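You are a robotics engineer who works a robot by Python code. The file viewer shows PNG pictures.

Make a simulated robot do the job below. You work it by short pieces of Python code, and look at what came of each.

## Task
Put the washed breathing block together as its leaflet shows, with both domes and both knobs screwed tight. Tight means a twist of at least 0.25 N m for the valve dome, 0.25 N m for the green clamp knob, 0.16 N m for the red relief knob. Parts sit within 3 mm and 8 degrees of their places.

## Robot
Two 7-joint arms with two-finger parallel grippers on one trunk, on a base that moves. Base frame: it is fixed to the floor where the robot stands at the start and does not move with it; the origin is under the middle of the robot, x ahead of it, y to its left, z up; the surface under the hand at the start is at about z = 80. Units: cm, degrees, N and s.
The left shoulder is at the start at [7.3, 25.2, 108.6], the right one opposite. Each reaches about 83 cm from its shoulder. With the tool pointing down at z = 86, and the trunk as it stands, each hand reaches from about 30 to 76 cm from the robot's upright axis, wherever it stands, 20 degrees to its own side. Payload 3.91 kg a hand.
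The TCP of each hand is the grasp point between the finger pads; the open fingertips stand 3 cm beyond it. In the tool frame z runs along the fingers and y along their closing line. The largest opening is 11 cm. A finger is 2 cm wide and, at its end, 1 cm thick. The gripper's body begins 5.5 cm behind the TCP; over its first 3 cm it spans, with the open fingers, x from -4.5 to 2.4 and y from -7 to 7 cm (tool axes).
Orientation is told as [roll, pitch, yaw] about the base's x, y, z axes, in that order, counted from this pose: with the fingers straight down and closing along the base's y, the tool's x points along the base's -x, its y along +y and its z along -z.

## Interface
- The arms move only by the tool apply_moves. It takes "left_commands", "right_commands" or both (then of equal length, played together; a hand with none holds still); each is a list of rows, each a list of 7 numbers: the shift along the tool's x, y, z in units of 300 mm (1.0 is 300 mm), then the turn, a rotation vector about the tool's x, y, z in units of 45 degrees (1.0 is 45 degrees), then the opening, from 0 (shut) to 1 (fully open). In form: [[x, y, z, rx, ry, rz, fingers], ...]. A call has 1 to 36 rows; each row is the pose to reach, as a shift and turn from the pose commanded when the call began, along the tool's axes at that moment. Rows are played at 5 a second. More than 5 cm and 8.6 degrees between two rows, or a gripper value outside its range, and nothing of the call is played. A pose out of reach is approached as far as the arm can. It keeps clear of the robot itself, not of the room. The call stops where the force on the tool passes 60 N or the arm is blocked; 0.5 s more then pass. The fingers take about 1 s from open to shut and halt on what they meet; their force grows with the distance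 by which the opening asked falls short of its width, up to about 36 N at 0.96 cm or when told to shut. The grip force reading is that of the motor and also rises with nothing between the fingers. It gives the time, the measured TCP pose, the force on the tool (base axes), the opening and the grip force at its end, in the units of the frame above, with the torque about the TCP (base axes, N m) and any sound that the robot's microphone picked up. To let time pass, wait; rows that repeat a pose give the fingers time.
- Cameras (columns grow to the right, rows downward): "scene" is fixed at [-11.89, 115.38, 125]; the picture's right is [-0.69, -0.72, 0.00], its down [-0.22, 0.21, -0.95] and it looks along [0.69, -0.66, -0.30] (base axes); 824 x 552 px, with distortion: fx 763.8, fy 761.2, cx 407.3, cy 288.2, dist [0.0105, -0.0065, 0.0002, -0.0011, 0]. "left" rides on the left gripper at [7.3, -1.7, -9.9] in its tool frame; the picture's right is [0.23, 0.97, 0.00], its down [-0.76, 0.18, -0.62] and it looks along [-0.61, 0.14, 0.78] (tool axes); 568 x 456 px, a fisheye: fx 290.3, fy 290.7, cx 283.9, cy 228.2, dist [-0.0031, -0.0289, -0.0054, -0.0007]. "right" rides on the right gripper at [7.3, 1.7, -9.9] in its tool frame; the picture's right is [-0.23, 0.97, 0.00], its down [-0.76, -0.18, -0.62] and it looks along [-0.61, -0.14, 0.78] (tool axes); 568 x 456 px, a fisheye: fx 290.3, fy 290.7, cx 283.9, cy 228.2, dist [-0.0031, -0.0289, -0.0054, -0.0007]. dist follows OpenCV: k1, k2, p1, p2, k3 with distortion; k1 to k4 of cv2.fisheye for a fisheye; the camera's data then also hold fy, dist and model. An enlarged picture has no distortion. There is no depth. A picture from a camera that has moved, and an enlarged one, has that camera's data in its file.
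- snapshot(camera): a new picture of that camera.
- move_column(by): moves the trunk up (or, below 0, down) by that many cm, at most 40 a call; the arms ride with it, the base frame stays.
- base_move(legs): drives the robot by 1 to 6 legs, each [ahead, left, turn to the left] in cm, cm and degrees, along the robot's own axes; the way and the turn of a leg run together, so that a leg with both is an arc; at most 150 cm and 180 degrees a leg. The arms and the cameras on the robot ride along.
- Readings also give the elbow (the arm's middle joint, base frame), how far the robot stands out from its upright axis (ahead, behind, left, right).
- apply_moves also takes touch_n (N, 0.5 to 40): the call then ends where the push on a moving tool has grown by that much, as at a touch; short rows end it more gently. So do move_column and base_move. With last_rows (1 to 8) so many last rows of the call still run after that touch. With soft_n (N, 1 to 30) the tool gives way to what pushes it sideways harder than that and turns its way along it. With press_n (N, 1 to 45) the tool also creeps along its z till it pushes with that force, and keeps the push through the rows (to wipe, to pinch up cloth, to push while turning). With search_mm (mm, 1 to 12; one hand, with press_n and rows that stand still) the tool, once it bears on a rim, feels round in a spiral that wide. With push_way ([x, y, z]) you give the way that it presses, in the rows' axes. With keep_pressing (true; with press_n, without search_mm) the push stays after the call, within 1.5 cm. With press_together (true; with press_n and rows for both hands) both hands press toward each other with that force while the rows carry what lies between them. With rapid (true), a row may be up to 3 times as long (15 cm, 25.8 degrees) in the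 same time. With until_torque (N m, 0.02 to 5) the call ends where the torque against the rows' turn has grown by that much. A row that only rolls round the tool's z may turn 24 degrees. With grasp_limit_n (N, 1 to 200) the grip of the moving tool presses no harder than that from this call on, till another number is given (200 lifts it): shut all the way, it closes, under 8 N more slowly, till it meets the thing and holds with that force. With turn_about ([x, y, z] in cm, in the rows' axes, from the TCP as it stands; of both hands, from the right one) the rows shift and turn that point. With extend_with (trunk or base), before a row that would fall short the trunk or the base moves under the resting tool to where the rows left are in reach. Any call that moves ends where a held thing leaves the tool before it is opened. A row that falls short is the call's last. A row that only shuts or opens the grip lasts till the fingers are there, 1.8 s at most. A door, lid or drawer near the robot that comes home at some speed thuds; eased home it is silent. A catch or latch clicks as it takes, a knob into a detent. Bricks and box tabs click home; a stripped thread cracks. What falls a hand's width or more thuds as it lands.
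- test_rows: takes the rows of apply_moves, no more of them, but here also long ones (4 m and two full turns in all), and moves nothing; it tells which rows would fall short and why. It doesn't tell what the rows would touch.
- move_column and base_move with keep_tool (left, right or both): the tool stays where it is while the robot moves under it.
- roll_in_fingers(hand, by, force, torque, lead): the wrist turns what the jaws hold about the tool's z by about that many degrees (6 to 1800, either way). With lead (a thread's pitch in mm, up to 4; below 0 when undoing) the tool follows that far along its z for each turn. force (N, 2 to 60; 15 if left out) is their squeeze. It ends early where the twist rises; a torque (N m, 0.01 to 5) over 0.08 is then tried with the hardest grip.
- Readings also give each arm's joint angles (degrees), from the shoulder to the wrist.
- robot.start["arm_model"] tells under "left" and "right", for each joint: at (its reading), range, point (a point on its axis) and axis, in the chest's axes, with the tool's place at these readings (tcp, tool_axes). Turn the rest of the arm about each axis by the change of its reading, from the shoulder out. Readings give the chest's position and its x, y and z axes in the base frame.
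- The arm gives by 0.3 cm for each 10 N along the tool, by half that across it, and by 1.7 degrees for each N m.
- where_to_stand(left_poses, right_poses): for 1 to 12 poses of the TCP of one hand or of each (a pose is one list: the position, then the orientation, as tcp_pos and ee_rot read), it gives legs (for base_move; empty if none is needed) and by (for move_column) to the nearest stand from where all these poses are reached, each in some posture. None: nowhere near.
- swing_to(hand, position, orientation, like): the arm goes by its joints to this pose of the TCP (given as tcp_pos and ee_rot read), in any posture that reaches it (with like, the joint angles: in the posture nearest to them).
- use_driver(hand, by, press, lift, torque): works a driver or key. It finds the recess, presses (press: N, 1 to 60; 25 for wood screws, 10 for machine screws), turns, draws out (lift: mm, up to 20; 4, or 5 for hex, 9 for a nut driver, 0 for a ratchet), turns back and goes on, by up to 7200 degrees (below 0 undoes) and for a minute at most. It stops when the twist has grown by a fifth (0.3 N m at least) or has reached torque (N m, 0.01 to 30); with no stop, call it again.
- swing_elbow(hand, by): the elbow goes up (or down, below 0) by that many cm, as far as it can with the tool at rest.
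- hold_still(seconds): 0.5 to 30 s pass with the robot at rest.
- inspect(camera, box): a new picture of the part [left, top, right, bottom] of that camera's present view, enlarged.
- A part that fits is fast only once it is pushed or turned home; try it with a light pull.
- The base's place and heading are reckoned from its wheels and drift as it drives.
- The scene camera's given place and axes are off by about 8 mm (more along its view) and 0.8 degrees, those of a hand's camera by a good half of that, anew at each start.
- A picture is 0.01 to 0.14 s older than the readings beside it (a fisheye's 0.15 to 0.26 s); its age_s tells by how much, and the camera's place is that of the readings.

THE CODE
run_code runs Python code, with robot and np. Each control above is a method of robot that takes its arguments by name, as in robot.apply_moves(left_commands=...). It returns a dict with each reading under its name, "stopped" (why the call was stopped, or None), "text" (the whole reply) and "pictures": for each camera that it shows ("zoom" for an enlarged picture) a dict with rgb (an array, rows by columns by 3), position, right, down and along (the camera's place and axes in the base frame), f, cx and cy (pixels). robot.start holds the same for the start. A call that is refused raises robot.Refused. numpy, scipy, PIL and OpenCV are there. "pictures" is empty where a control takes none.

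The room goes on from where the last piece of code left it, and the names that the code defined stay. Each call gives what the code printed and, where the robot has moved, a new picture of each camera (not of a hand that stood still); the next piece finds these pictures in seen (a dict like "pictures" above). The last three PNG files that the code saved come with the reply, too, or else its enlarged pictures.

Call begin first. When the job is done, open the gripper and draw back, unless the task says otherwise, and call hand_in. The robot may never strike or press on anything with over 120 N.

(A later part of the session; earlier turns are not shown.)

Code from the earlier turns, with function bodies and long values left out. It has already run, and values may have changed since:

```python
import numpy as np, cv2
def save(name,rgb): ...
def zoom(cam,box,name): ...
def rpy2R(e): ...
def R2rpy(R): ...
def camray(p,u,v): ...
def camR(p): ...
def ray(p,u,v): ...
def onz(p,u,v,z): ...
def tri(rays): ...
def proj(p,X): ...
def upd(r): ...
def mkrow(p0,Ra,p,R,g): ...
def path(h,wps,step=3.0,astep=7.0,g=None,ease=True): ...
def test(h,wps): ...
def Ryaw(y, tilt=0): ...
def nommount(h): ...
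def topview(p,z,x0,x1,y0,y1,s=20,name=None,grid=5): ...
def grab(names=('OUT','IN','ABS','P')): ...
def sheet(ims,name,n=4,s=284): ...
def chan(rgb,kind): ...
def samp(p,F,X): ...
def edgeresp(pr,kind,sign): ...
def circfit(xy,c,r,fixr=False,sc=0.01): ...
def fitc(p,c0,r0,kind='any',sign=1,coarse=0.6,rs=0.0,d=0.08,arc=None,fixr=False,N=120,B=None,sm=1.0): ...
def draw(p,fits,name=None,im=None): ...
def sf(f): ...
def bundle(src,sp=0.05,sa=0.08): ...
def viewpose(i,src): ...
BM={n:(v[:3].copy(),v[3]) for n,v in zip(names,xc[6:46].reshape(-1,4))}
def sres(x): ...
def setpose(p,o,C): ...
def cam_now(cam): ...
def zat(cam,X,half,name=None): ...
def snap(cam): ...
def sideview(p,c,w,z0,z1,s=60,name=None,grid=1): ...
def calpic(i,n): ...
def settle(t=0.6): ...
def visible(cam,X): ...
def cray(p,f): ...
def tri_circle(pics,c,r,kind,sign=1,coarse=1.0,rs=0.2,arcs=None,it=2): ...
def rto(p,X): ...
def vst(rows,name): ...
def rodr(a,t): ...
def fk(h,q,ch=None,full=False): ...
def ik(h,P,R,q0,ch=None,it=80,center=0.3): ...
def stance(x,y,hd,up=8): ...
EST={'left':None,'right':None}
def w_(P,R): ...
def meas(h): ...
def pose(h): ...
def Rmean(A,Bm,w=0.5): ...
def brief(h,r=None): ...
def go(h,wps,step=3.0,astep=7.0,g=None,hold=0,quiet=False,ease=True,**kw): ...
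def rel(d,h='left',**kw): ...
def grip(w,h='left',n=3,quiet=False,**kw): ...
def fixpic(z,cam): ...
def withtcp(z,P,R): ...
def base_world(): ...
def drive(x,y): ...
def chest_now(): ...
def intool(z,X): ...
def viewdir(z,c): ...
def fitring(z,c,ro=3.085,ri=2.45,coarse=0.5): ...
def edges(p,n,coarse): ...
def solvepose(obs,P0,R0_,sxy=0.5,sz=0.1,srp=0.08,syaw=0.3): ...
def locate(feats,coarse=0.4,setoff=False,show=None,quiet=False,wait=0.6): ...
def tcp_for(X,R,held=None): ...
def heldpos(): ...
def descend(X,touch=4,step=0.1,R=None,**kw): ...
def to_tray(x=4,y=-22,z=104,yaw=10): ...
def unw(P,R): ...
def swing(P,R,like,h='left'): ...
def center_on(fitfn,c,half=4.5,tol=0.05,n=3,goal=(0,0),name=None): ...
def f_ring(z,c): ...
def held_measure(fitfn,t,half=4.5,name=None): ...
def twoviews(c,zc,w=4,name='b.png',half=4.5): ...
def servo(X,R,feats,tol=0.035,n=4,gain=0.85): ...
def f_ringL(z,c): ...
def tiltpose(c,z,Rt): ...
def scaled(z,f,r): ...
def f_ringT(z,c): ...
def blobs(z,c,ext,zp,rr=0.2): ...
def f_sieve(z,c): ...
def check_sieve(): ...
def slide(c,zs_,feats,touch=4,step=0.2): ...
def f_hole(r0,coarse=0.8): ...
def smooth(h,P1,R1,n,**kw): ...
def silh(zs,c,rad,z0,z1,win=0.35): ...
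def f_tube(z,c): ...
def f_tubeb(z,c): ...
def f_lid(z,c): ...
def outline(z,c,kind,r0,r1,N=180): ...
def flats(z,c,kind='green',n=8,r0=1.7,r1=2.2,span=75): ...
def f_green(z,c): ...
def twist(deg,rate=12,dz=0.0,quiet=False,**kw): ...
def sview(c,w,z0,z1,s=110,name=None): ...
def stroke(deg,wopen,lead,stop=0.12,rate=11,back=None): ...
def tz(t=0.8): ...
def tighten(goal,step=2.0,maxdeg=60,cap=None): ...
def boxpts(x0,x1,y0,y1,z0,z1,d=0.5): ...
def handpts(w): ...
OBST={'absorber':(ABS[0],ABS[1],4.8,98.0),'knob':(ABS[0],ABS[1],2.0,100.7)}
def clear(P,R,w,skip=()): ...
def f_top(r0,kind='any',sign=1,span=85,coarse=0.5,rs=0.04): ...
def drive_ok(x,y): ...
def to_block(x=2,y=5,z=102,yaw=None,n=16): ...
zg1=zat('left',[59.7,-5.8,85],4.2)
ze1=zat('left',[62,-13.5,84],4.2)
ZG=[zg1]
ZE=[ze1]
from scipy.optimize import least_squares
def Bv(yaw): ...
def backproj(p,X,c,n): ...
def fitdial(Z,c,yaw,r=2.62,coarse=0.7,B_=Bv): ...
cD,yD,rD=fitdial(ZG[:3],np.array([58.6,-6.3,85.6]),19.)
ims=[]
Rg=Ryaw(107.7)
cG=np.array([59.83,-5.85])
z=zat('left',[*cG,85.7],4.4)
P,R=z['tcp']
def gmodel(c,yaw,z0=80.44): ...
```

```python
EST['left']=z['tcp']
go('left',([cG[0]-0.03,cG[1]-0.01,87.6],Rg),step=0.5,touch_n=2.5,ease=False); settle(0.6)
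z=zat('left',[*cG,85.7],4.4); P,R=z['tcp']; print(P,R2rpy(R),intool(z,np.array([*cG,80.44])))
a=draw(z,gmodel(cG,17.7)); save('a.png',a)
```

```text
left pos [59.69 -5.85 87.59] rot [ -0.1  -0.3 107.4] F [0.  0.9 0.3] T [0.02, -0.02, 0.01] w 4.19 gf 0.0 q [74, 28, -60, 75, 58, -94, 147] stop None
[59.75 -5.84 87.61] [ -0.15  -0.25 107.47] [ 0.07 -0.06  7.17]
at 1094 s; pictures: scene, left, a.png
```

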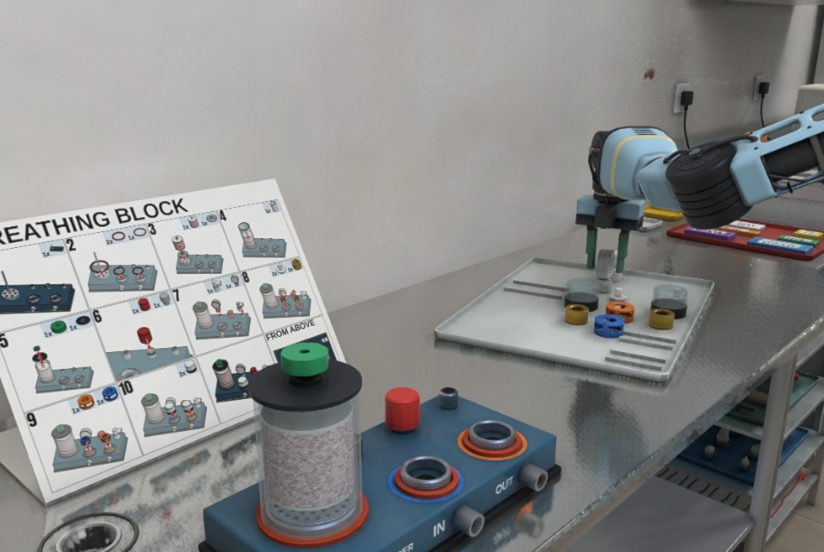

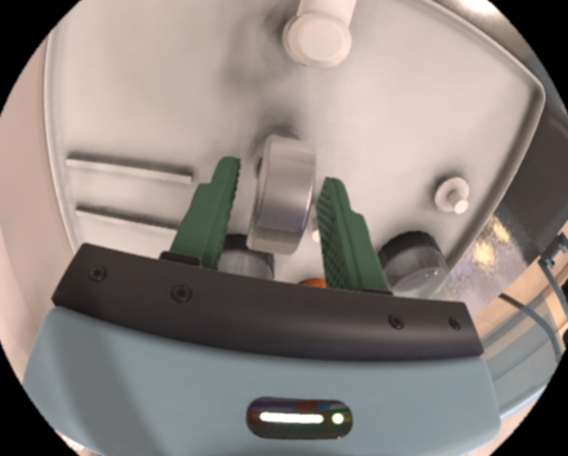

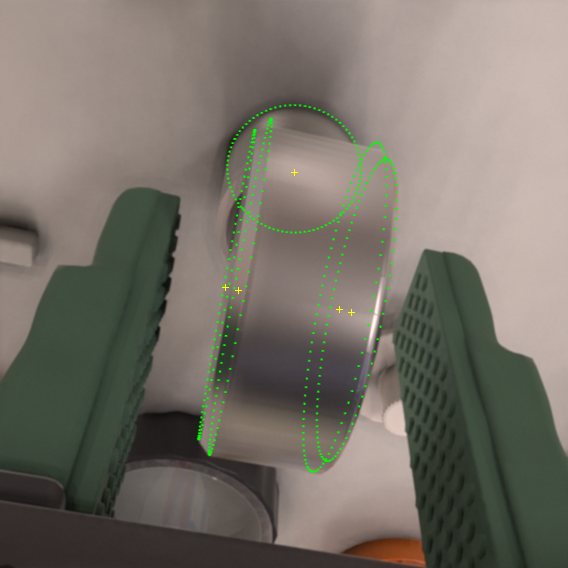

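```python
grip(0,n=5,grasp_limit_n=8); grip(0,n=3,grasp_limit_n=200); settle(0.5)
P,R=pose('left'); Pg0=P.copy(); print(P)
go('left',(P+[0,0,1.5],R),step=0.4,quiet=True); r=settle(0.8); print(r['left_wrist_force'])
smooth('left',P+[0,0,12],R,10); r=settle(1.0); print(r['left_wrist_force'],r['left_ft_torque'])
P,R=pose('left'); z=zat('left',P+R@[0,0,2.5],4.4); P,R=z['tcp']
def gmodel_t(P,R,t):
    B=np.stack([R[:,0],R[:,2],R[:,1]],1); b=P+R@np.array(t,float); h=b-5.28*R[:,2]
    return [(h+1.1*B[:,2],2.6,B),(h-1.1*B[:,2],2.6,B),(h+0.88*B[:,2],2.82,B),(h-0.88*B[:,2],2.82,B),(b,1.48,R)]
HELD=np.array([0.03,0,Pg0[2]-80.44])
vst([[z['rgb'],draw(z,gmodel_t(P,R,HELD))]],'a.png')
```

```text
left pos [59.79 -5.73 87.72] rot [ -0.3   0.1 107.4] F [ 1.2 -0.3  0.8] T [-0.02, -0.01, 0.03] w 2.19 gf 11.0 q [74, 28, -60, 76, 58, -94, 147] stop None
left pos [59.79 -5.73 87.72] rot [ -0.3   0.1 107.4] F [ 0.3  0.3 -0.2] T [0.02, -0.02, 0.03] w 2.13 gf 34.5 q [74, 28, -60, 76, 58, -94, 147] stop None
[59.75 -5.85 87.59]
[0.4, 0.0, -1.6]
left pos [59.72 -5.75 99.63] rot [ -0.3   0.1 107.4] F [ 0.8  0.1 -0.6] T [-0.02, -0.06, 0.03] w 2.13 gf 34.7 q [83, 29, -55, 82, 65, -107, 150] stop None
[0.2, 0.2, -1.2] [0.0, -0.03, -0.01]
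at 1103 s; pictures: scene, left, a.png
```

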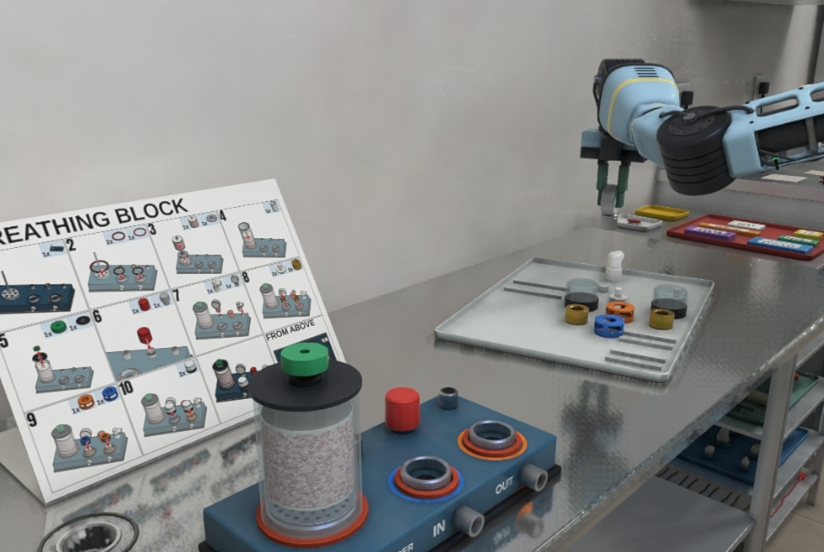

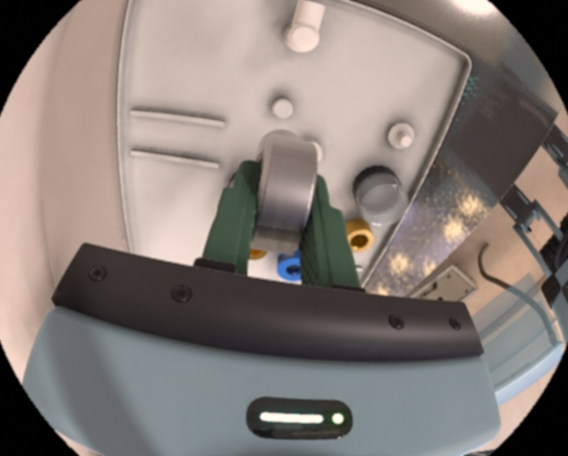

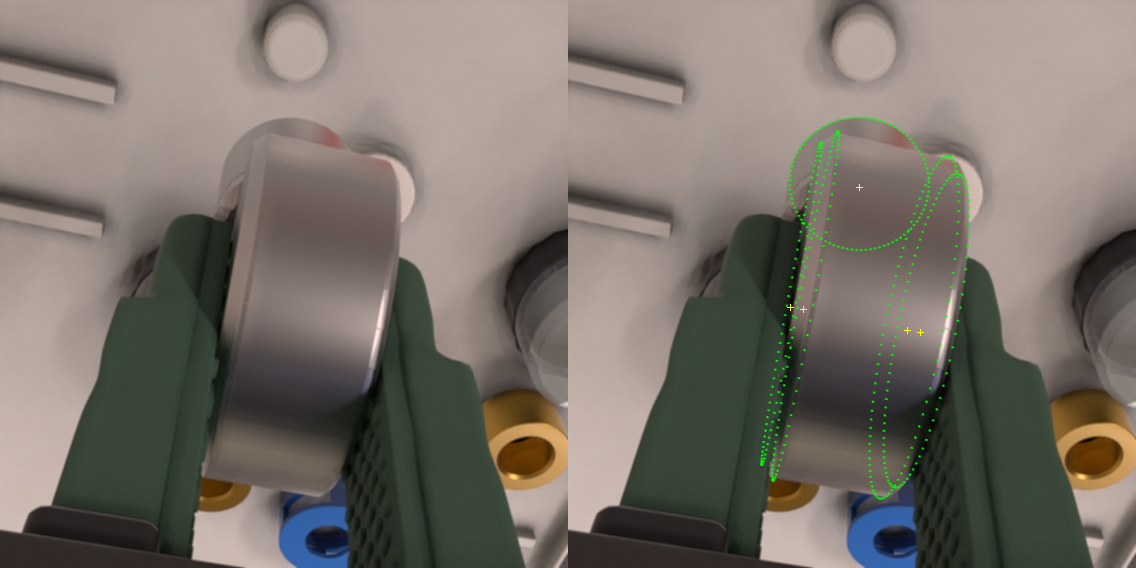

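```python
R1=Ryaw(91.65)
to_block(2,5,z=104,yaw=91.65,n=18)
smooth('left',[42.0,62,103],R1,16); settle(0.5)
print(BM.keys())
locate(['IN','OUT','p1','p3'],coarse=1.0,setoff=True,show='a.png')
locate(['IN','OUT','p1','p3'],coarse=0.4,setoff=True)
```

```text
base [ 1.45  5.24 -0.2 ]
left pos [ 43.88  43.53 103.95] rot [-0.3 -0.1 92.2] F [ 0.   0.3 -1.8] T [-0.01, -0.01, 0.0] w 2.13 gf 34.6 q [78, 70, -53, 113, 85, -103, 132] stop None
left pos [ 41.92  62.11 103.03] rot [ 0.2 -0.2 91.8] F [ 0.1  1.  -0.8] T [0.03, -0.01, 0.01] w 2.13 gf 34.9 q [71, 85, -51, 94, 87, -94, 100] stop None
dict_keys(['OUT', 'IN', 'p1', 'p3', 'h0', 'h1', 'h2', 'h3', 'h4', 'h5', 'p2'])
loc [('IN', np.float64(0.69)), ('OUT', np.float64(1.0)), ('p3', np.float64(1.0))] corr [-0.04 -0.2  -0.02 -0.03  0.02 -0.07] rms 0.005 P [41.89, 61.87, 103.041] rot [ 0.21 -0.25 91.74]
loc [('IN', np.float64(0.69)), ('OUT', np.float64(1.0)), ('p3', np.float64(1.0))] corr [-0.    0.01 -0.03 -0.05  0.01 -0.02] rms 0.005 P [41.88, 61.882, 103.027] rot [ 0.2  -0.23 91.72]
at 1117 s; pictures: scene, right, left, a.png
```

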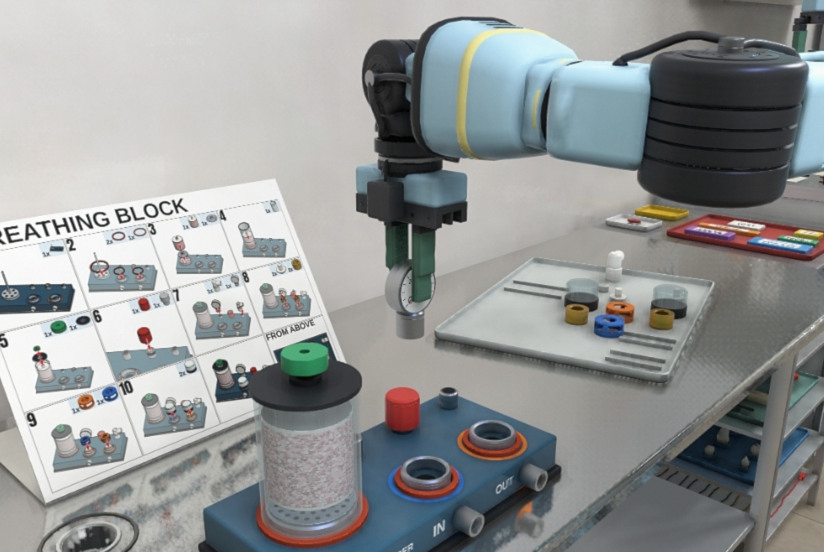

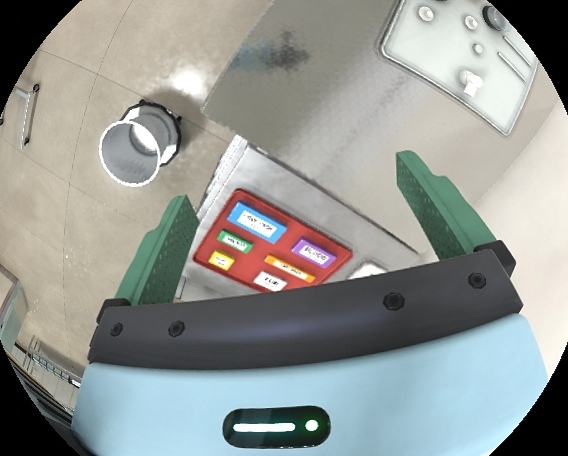

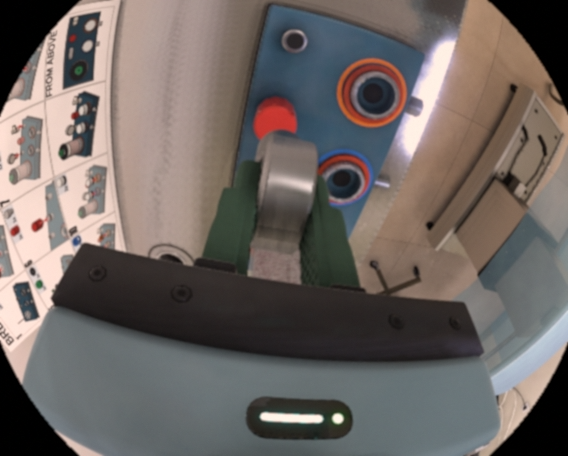

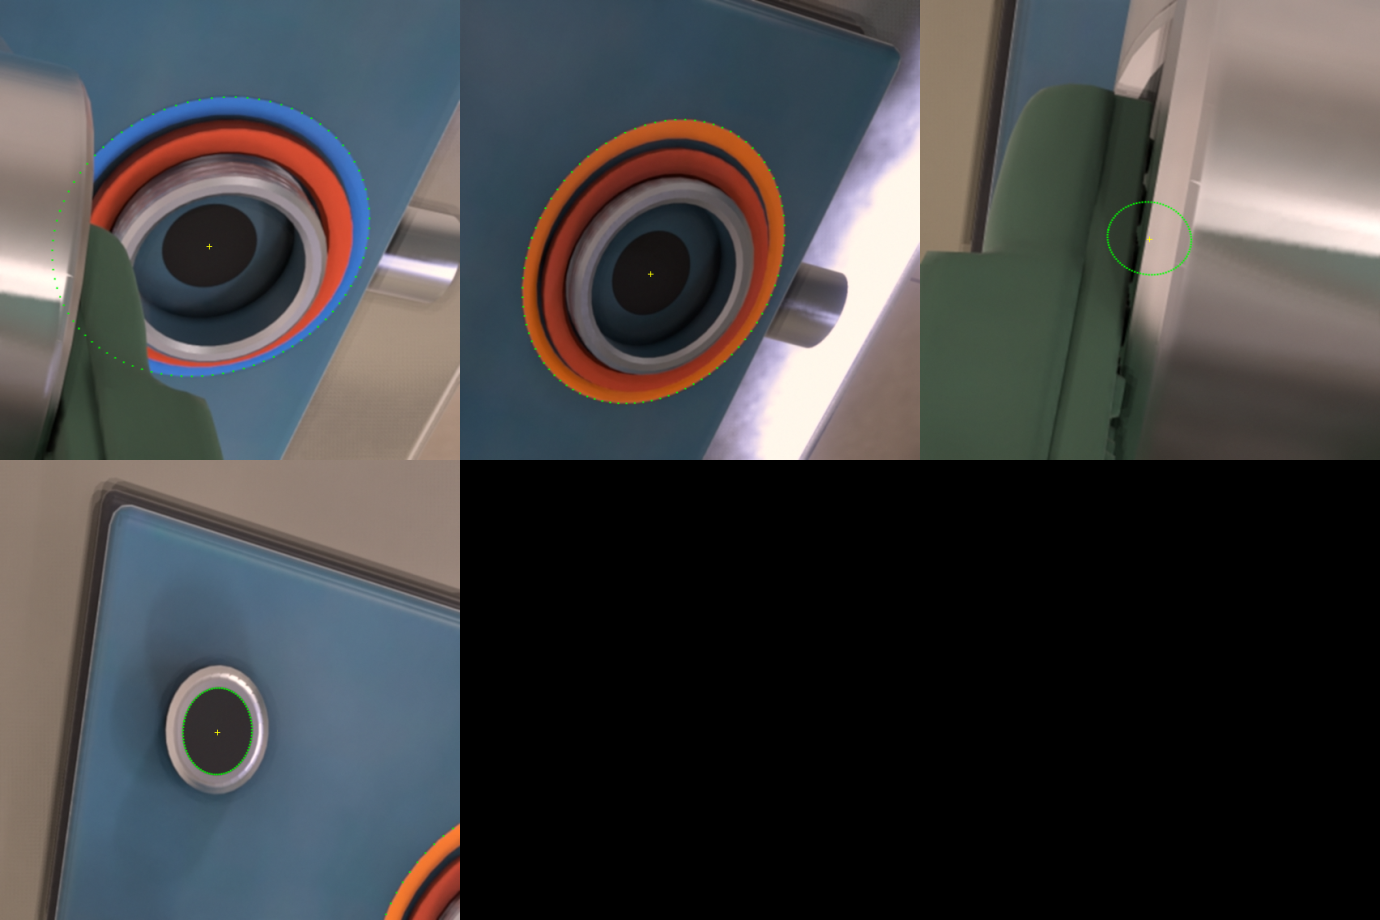

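```python
P,R=pose('left'); b=heldpos(); print(b)
zs=zat('scene',b+[0,0,2],6); o,e=silh(zs,b,1.48,b[2]+0.3,b[2]+1.7)
sideview(zs,b,3.5,b[2]-1,b[2]+9,s=70,name='b.png')
p1=np.array([42.053,70.088]); p3=np.array([42.477,55.124])
smooth('left',tcp_for([*p1,92.5],R1),R1,12,quiet=True)
smooth('left',tcp_for([*p1,88.0],R1),R1,10,quiet=True)
servo([*p1,88.0],R1,['IN','OUT','p3'])
P,R=pose('left'); z=zat('left',P+R@[0.8,0,6],3); EST['left']=(P,R); z=withtcp(z,P,R)
b=heldpos(); a=viewdir(z,b); f=fitc(z,b,1.48,'any',coarse=0.2,rs=0.0,fixr=True,arc=(a+180-50,a+180+50)); print(R.T@(f['c']-P),f['inl'])
draw(z,[f,(np.array([*p1,86.8]),1.1),(np.array([*p1,84.82]),1.1)],'a.png')
```

```text
[41.85 61.88 95.87]
  silhouette z 96.2-97.6: offset 0.160 radius 1.290  right dir [-0.7  -0.71]
  servo err [0.043, 0.12, -0.053] ang [0.29 0.22 0.06]
  servo err [0.042, -0.024, -0.024] ang [0.25 0.21 0.05]
  servo err [-0.101, -0.024, -0.1] ang [0.21 0.23 0.07]
  servo err [0.059, 0.006, -0.006] ang [0.25 0.21 0.05]
[ 0.02 -0.02  7.16] 0.5151515151515151
at 1127 s; pictures: scene, left, b.png, a.png
```

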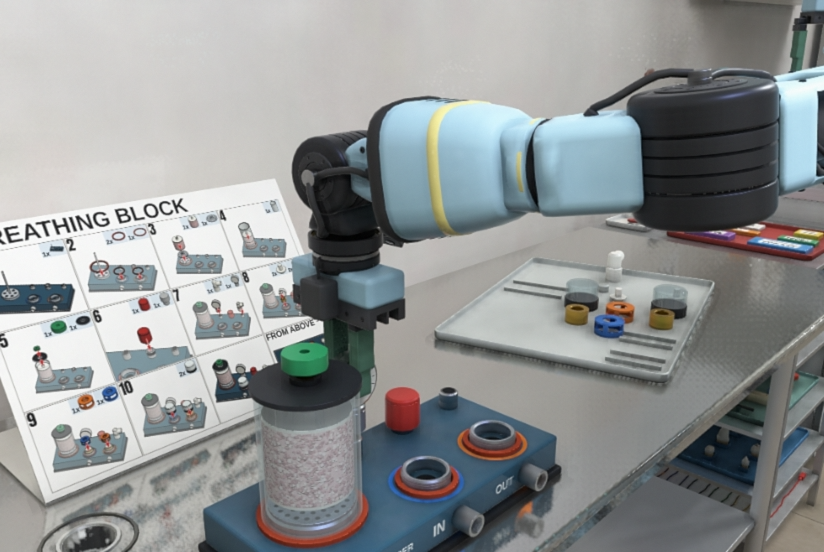

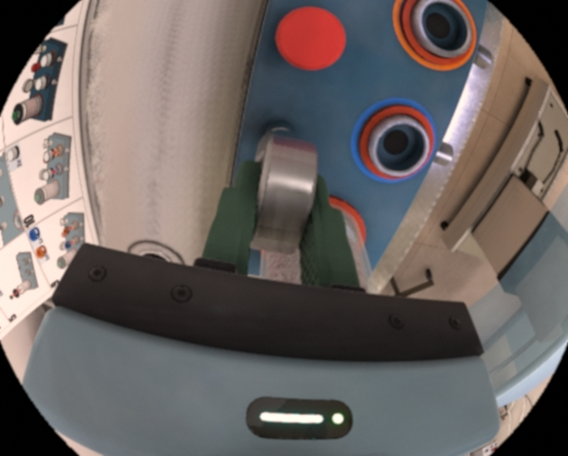

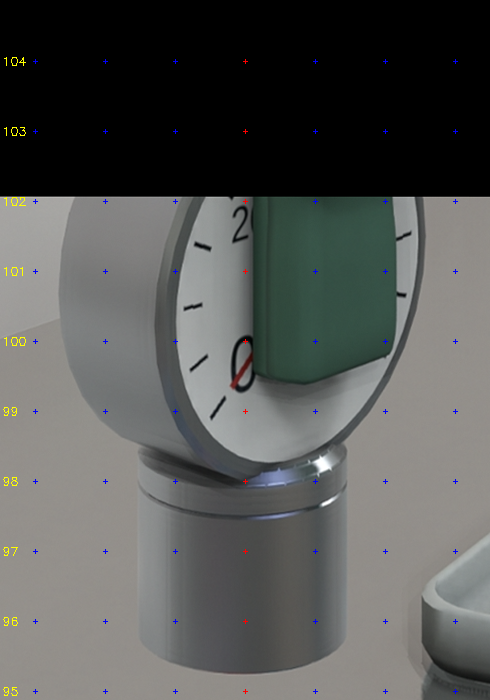

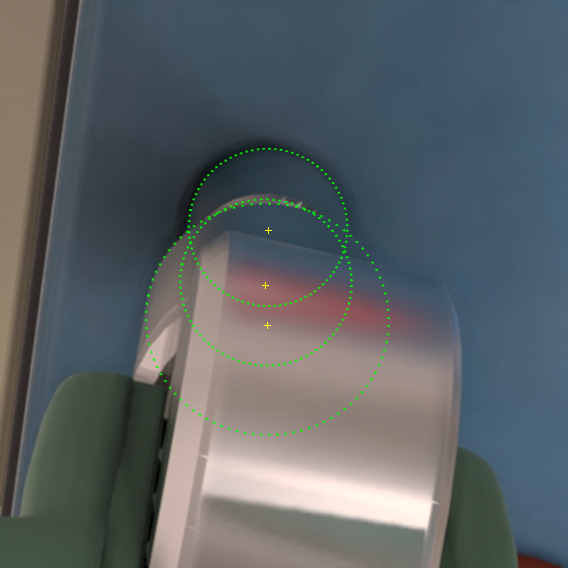

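```python
descend([p1[0],p1[1],87.1],touch=3,step=0.15)
e=servo([*p1,87.1],R1,['IN','OUT','p3'],n=2,tol=0.05,gain=0.6)
r=descend([p1[0],p1[1],84.6],touch=4,step=0.08)
r=settle(0.8); brief('left')
locate(['IN','OUT','p3']); print(heldpos())
```

```text
left pos [42.12 70.25 94.37] rot [-0.1  0.4 91.5] F [ 0.1  0.5 -1.2] T [-0.03, 0.02, 0.01] w 2.13 gf 34.7 q [63, 81, -53, 74, 86, -82, 83] stop None
  held bottom at [42.05 70.09 87.1 ]
  servo err [-0.011, -0.037, -0.016] ang [0.27 0.14 0.03]
left pos [41.98 70.2  92.09] rot [-0.1  0.2 91.6] F [0.3 0.8 0.4] T [0.06, 0.06, -0.01] w 2.13 gf 34.9 q [61, 80, -54, 73, 86, -79, 83] stop stopped in row 32 (left hand): the force on the tool changed by as much as was asked; the commanded pose now lies on the row's line, as far along as the tool got
   >> heard: snap | stopped in row 32 (left hand): the force on the tool changed by as much as was asked; the commanded pose now lies on the row's line, as far along as the tool got
  held bottom at [42.   70.15 84.94]
left pos [41.98 70.2  92.09] rot [-0.1  0.2 91.6] F [ 0.3 -0.3 -0.8] T [0.03, -0.02, 0.06] w 2.13 gf 34.6 q [61, 80, -54, 73, 86, -79, 83] stop None
loc [('IN', np.float64(1.0)), ('OUT', np.float64(1.0))] corr [ 0.02 -0.12 -0.01 -0.03 -0.03 -0.04] rms 0.005 P [42.032, 70.091, 92.012] rot [-0.13  0.17 91.62]
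[42.05 70.04 84.86]
at 1138 s; pictures: scene, left, 1487_zoom.png, 1491_zoom.png, 1492_zoom.png
```

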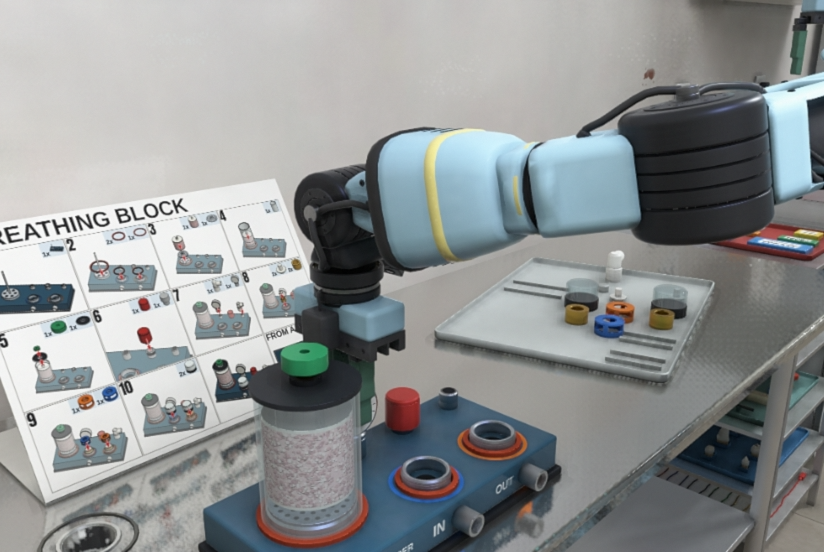

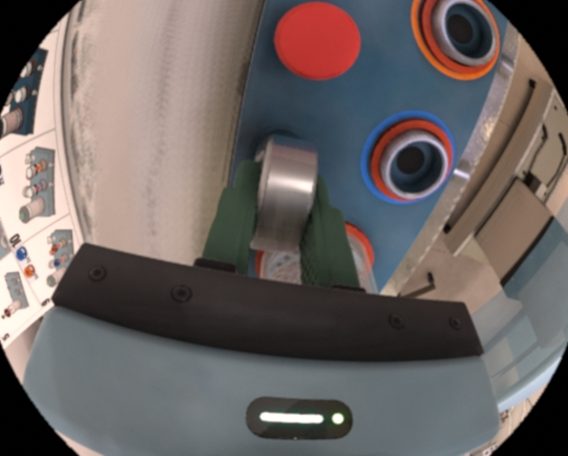

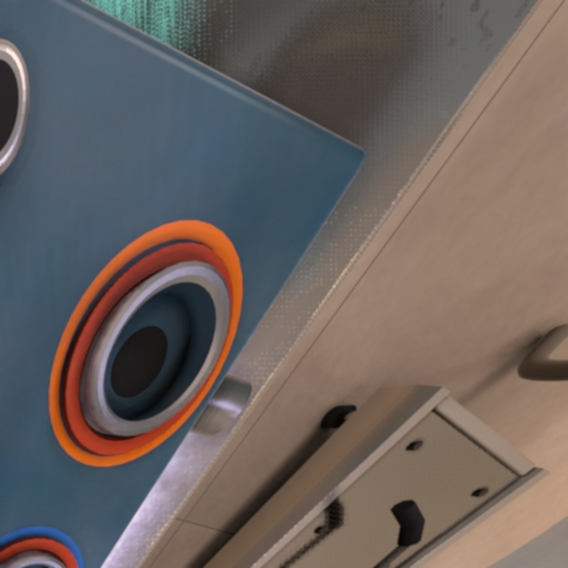

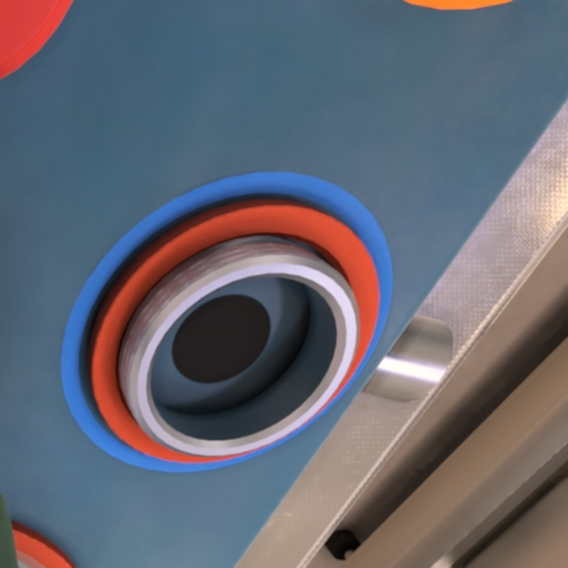

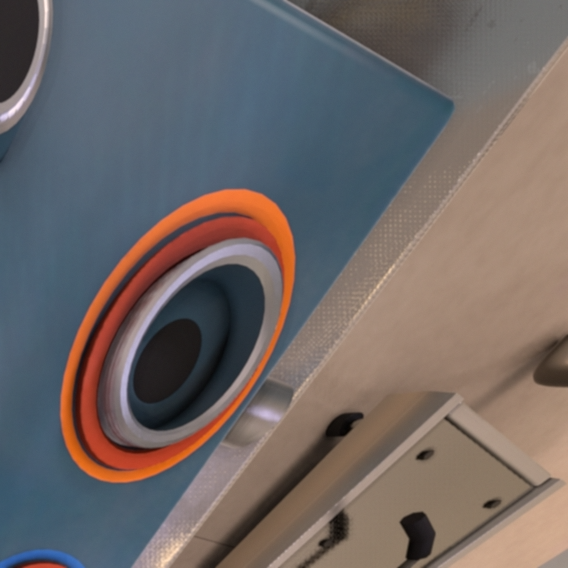

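```python
P,R=pose('left')
r=go('left',(P+[0,0,-0.5],R),step=0.04,touch_n=8,ease=False); r=settle(0.6); print(r['left_wrist_force'],meas('left')[0])
P2,R2=pose('left')
r=go('left',(P+[0,0,0.05],R),step=0.1,ease=False); r=settle(0.6); print(r['left_wrist_force'],meas('left')[0])
r=go('left',(P+[0,0,0.25],R),step=0.03,touch_n=3,ease=False); r=settle(0.6); print(r['left_wrist_force'],meas('left')[0])
r=go('left',(P+[0,0,-0.3],R),step=0.04,touch_n=8,ease=False); r=settle(0.6); print(r['left_wrist_force'],meas('left')[0])
```

```text
left pos [41.98 70.2  92.09] rot [-0.1  0.2 91.6] F [1.3 0.5 0.9] T [0.02, 0.04, 0.01] w 2.13 gf 34.3 q [61, 80, -54, 73, 86, -79, 83] stop stopped in row 12 (left hand): the force on the tool changed by as much as was asked; the commanded pose now lies on the row's line, as far along as the tool got
   >> stopped in row 12 (left hand): the force on the tool changed by as much as was asked; the commanded pose now lies on the row's line, as far along as the tool got
[0.0, 0.0, -0.1] [41.98 70.2  92.09]
left pos [41.98 70.2  92.09] rot [-0.1  0.2 91.6] F [-1.3  0.4 -0.1] T [0.1, 0.07, 0.02] w 2.13 gf 34.9 q [61, 80, -54, 73, 86, -79, 83] stop None
[-2.3, 2.2, -0.4] [41.99 70.2  92.09]
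left pos [41.99 70.2  92.09] rot [-0.1  0.2 91.6] F [-1.9  3.1 -2.4] T [0.04, 0.02, 0.0] w 2.13 gf 34.1 q [61, 80, -54, 73, 86, -79, 83] stop None
[-1.4, 2.6, -1.5] [41.99 70.2  92.09]
left pos [41.99 70.2  92.09] rot [-0.1  0.2 91.6] F [-2.4  1.7  0.5] T [0.04, 0.05, 0.02] w 2.13 gf 34.8 q [61, 80, -53, 73, 86, -79, 83] stop stopped in row 13 (left hand): the force on the tool changed by as much as was asked; the commanded pose now lies on the row's line, as far along as the tool got
   >> stopped in row 13 (left hand): the force on the tool changed by as much as was asked; the commanded pose now lies on the row's line, as far along as the tool got
[-1.3, 1.7, -0.5] [41.99 70.2  92.09]
at 1149 s; pictures: scene
```

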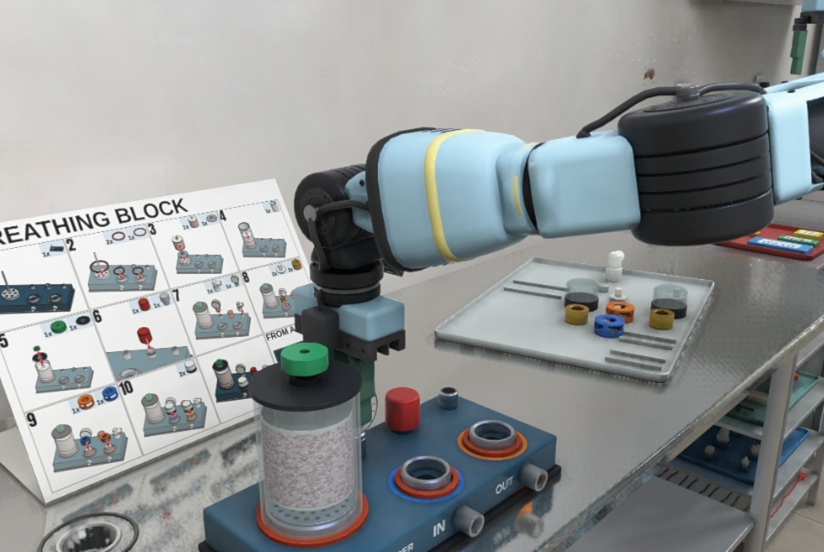

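```python
P,R=meas('left'); EST['left']=None
r=go('left',(P+[0,0,0.6],R),step=0.04,touch_n=3.5,ease=False); r=settle(0.6); print(r['left_wrist_force'],meas('left')[0])
r=go('left',(P+[0,0,-0.5],R),step=0.04,touch_n=8,ease=False); r=settle(0.6); print(r['left_wrist_force'],meas('left')[0])
grip(4.0,n=4)
P,R=pose('left')
go('left',[(P+[0,0,5.5],R),(P+[0,-4,10],R)],step=1.5); settle(0.5)
locate(['IN','OUT','p3'])
Pq,Rq=pose('left'); z=withtcp(zat('left',[*p1,89],5),Pq,Rq)
draw(z,gmodel(p1,1.65,84.82),'a.png')
```

```text
left pos [41.99 70.2  92.09] rot [-0.1  0.2 91.6] F [-2.   2.   0.5] T [0.09, 0.05, 0.04] w 2.13 gf 34.9 q [61, 80, -53, 73, 86, -79, 83] stop stopped in row 6 (left hand): the force on the tool changed by as much as was asked; the commanded pose now lies on the row's line, as far along as the tool got
   >> stopped in row 6 (left hand): the force on the tool changed by as much as was asked; the commanded pose now lies on the row's line, as far along as the tool got
[-1.6, 2.5, 0.5] [41.99 70.2  92.09]
left pos [41.99 70.19 92.09] rot [-0.1  0.2 91.6] F [-2.6  2.5  0.1] T [0.08, 0.02, -0.04] w 2.13 gf 34.4 q [61, 80, -53, 73, 86, -79, 83] stop stopped in row 13 (left hand): the force on the tool changed by as much as was asked; the commanded pose now lies on the row's line, as far along as the tool got
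   >> stopped in row 13 (left hand): the force on the tool changed by as much as was asked; the commanded pose now lies on the row's line, as far along as the tool got
[-0.5, 1.1, 0.2] [41.99 70.19 92.09]
left pos [42.23 69.99 92.05] rot [-0.1  0.2 91.6] F [ 0.   0.1 -0.6] T [-0.04, 0.01, 0.04] w 4.05 gf 0.1 q [61, 80, -53, 73, 86, -79, 83] stop None
left pos [ 42.13  65.87 101.94] rot [-0.1  0.2 91.6] F [ 0.8  0.2 -0.3] T [0.02, -0.03, -0.02] w 4.05 gf 0.1 q [68, 84, -47, 85, 86, -93, 92] stop None
loc [('IN', np.float64(1.0)), ('OUT', np.float64(1.0))] corr [ 0.    0.07  0.03 -0.01  0.    0.03] rms 0.003 P [42.167, 65.944, 101.955] rot [-0.11  0.14 91.66]
at 1160 s; pictures: scene, left, a.png
```

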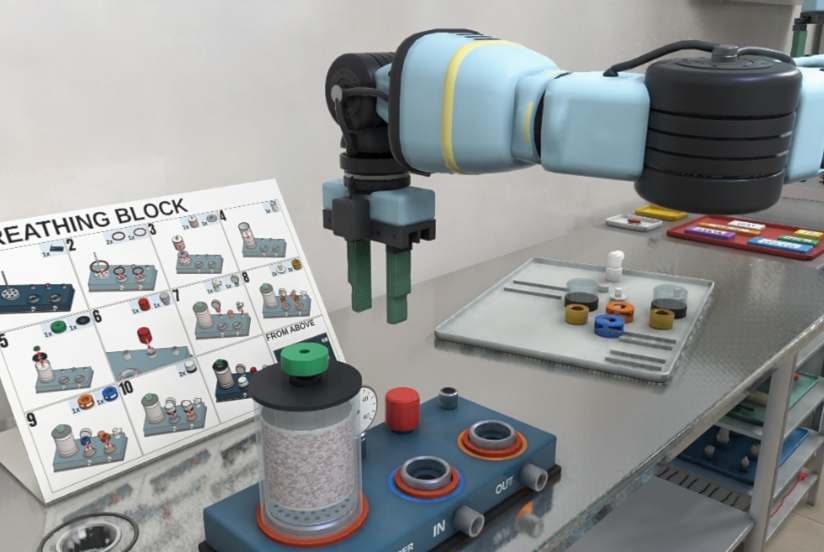

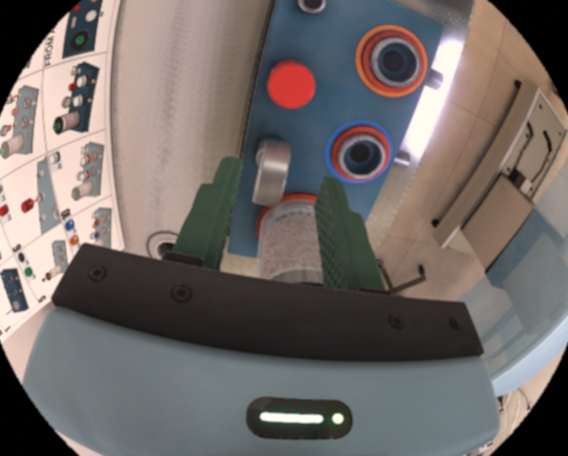

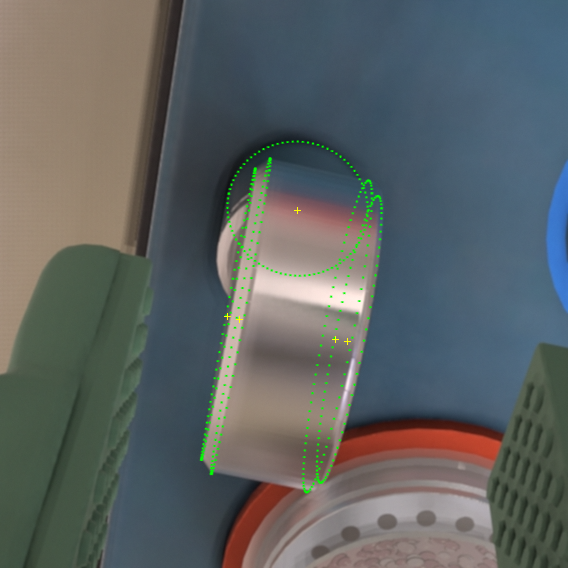

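```python
OBST['gauge']=(42.053,70.088,2.95,93.0)
# height of the elbow's top from the earlier views
def fit_h(Z,c,r,kind='any',sign=1,coarse=0.5,rs=0.05):
    B_=lambda y:np.eye(3)
    for it in range(2):
        fs=[fitc(z,c,r,kind,sign,coarse=coarse if it==0 else 0.2,rs=rs) for z in Z]
        def res(x): return np.concatenate([np.linalg.norm(backproj(z,f['pts'],x[:3],np.array([0,0,1.]))-x[:3],axis=1)-x[3] for z,f in zip(Z,fs)])
        s=least_squares(res,[*c,r],loss='soft_l1',f_scale=0.03); c=s.x[:3]; r=s.x[3]
        print(np.round(s.x,3).tolist(),'rms',np.sqrt(np.mean(s.fun**2)).round(3),[round(f['inl'],2) for f in fs])
    return c,r
cE,rE=fit_h(ZE,np.array([62.2,-13.2,86.3]),0.78)
sheet([draw(z,[(cE,rE),(cE-[0,0,0.45],1.2),([cE[0],cE[1],80.44],1.48)]) for z in ZE],'a.png',n=2,s=480)
go('left',([43,50,104],Ryaw(40)),step=4,quiet=True)
to_tray(4,-26,z=104,yaw=-20)
print(test('left',[([62.2,-13,97],Ryaw(-72)),([62.2,-13,85],Ryaw(-72))]))
```

```text
[62.082, -12.94, 86.023, 0.862] rms 0.035 [np.float64(0.62), np.float64(0.69), np.float64(0.84), np.float64(0.62)]
[62.048, -12.951, 86.053, 0.876] rms 0.031 [np.float64(0.72), np.float64(0.73), np.float64(0.84), np.float64(0.78)]
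base [  3.86 -25.39  -0.59]
left pos [ 45.63  16.49 104.  ] rot [  0.1   0.1 -20.2] F [ 0.4  0.2 -0.2] T [-0.03, 0.03, -0.01] w 4.05 gf 0.1 q [72, 73, -47, 111, 84, -103, 14] stop None
every row is in reach
at 1171 s; pictures: scene, right, left, a.png
```

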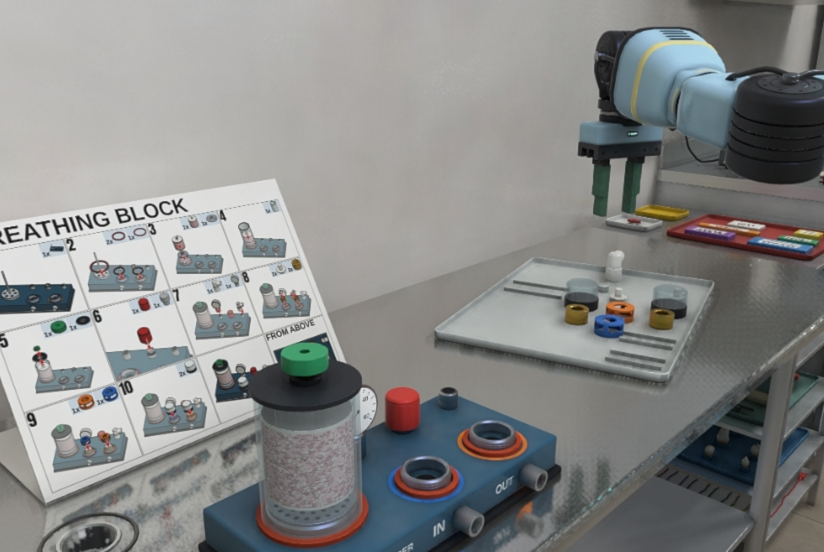

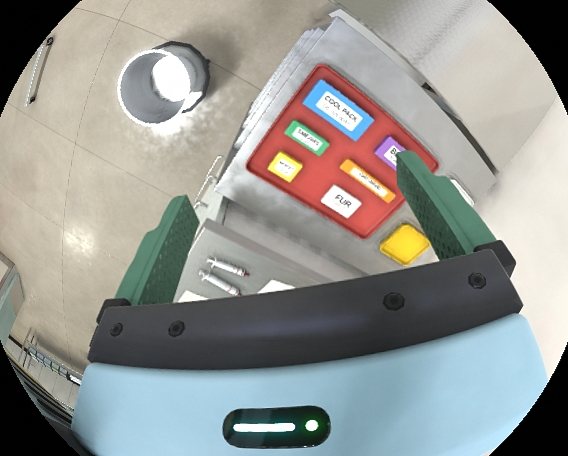

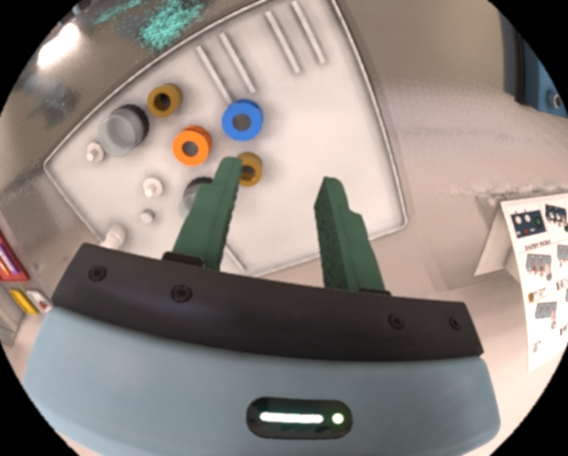

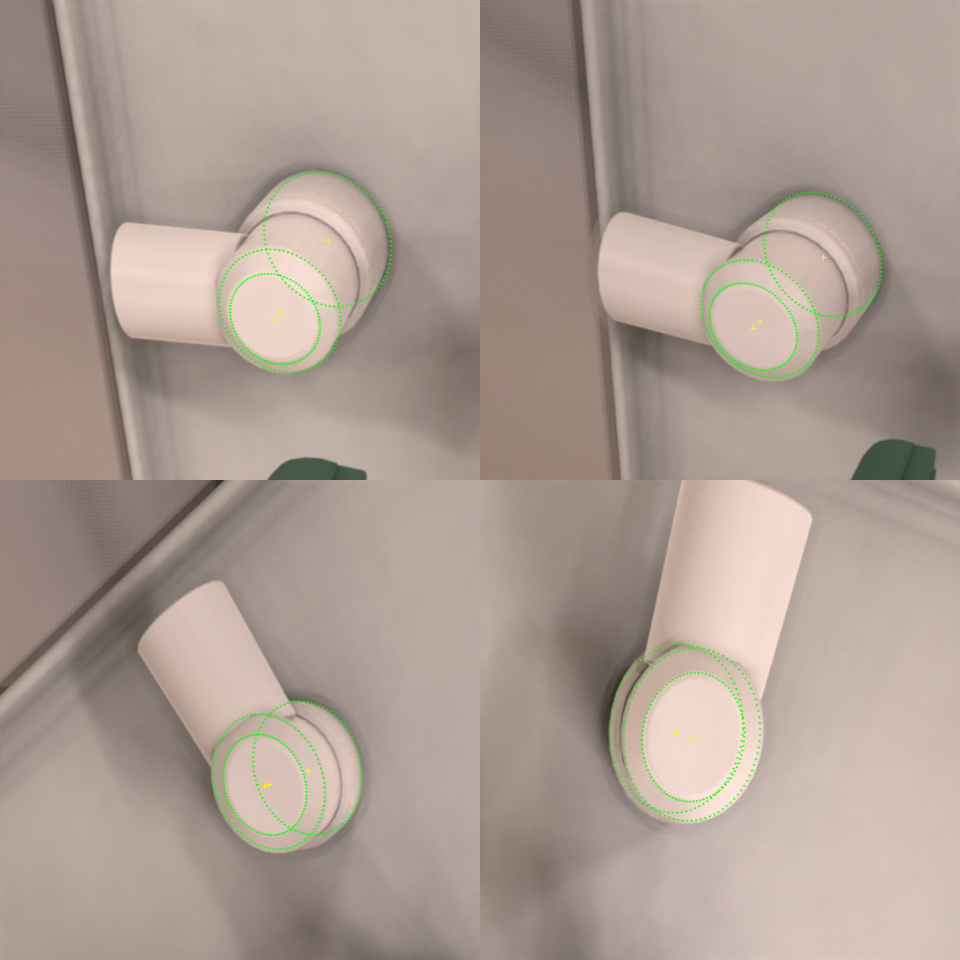

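```python
Re=Ryaw(-72)
go('left',([62.05,-12.95,97],Re),step=3.5,quiet=True)
go('left',([62.05,-12.95,91],Re),quiet=True)
c,t=center_on(f_top(0.876,'any',span=180,coarse=0.9),cE,half=4.2,name='a.png')
z=zat('left',[c[0]+0.3,c[1]-1,84.5],4.2)
topview(z,84.7,c[0]-3,c[0]+4,c[1]-5,c[1]+2,s=90,name='b.png',grid=1)
topview(ZE[3],84.7,cE[0]-3,cE[0]+4,cE[1]-5,cE[1]+2,s=90,name='c.png',grid=1)
```

```text
part at [ 61.89 -13.05  86.05] in tool [-0.086, -0.179, 4.816] [(np.float64(0.834), np.float64(0.54))]
  part at [ 61.91 -13.07  86.05] in tool [-0.022, -0.082, 4.782] [(np.float64(0.853), np.float64(0.57))]
  part at [ 62.   -13.13  86.05] in tool [-0.067, 0.018, 4.87] [(np.float64(0.899), np.float64(0.55))]
at 1178 s; pictures: scene, left, a.png, b.png, c.png
```

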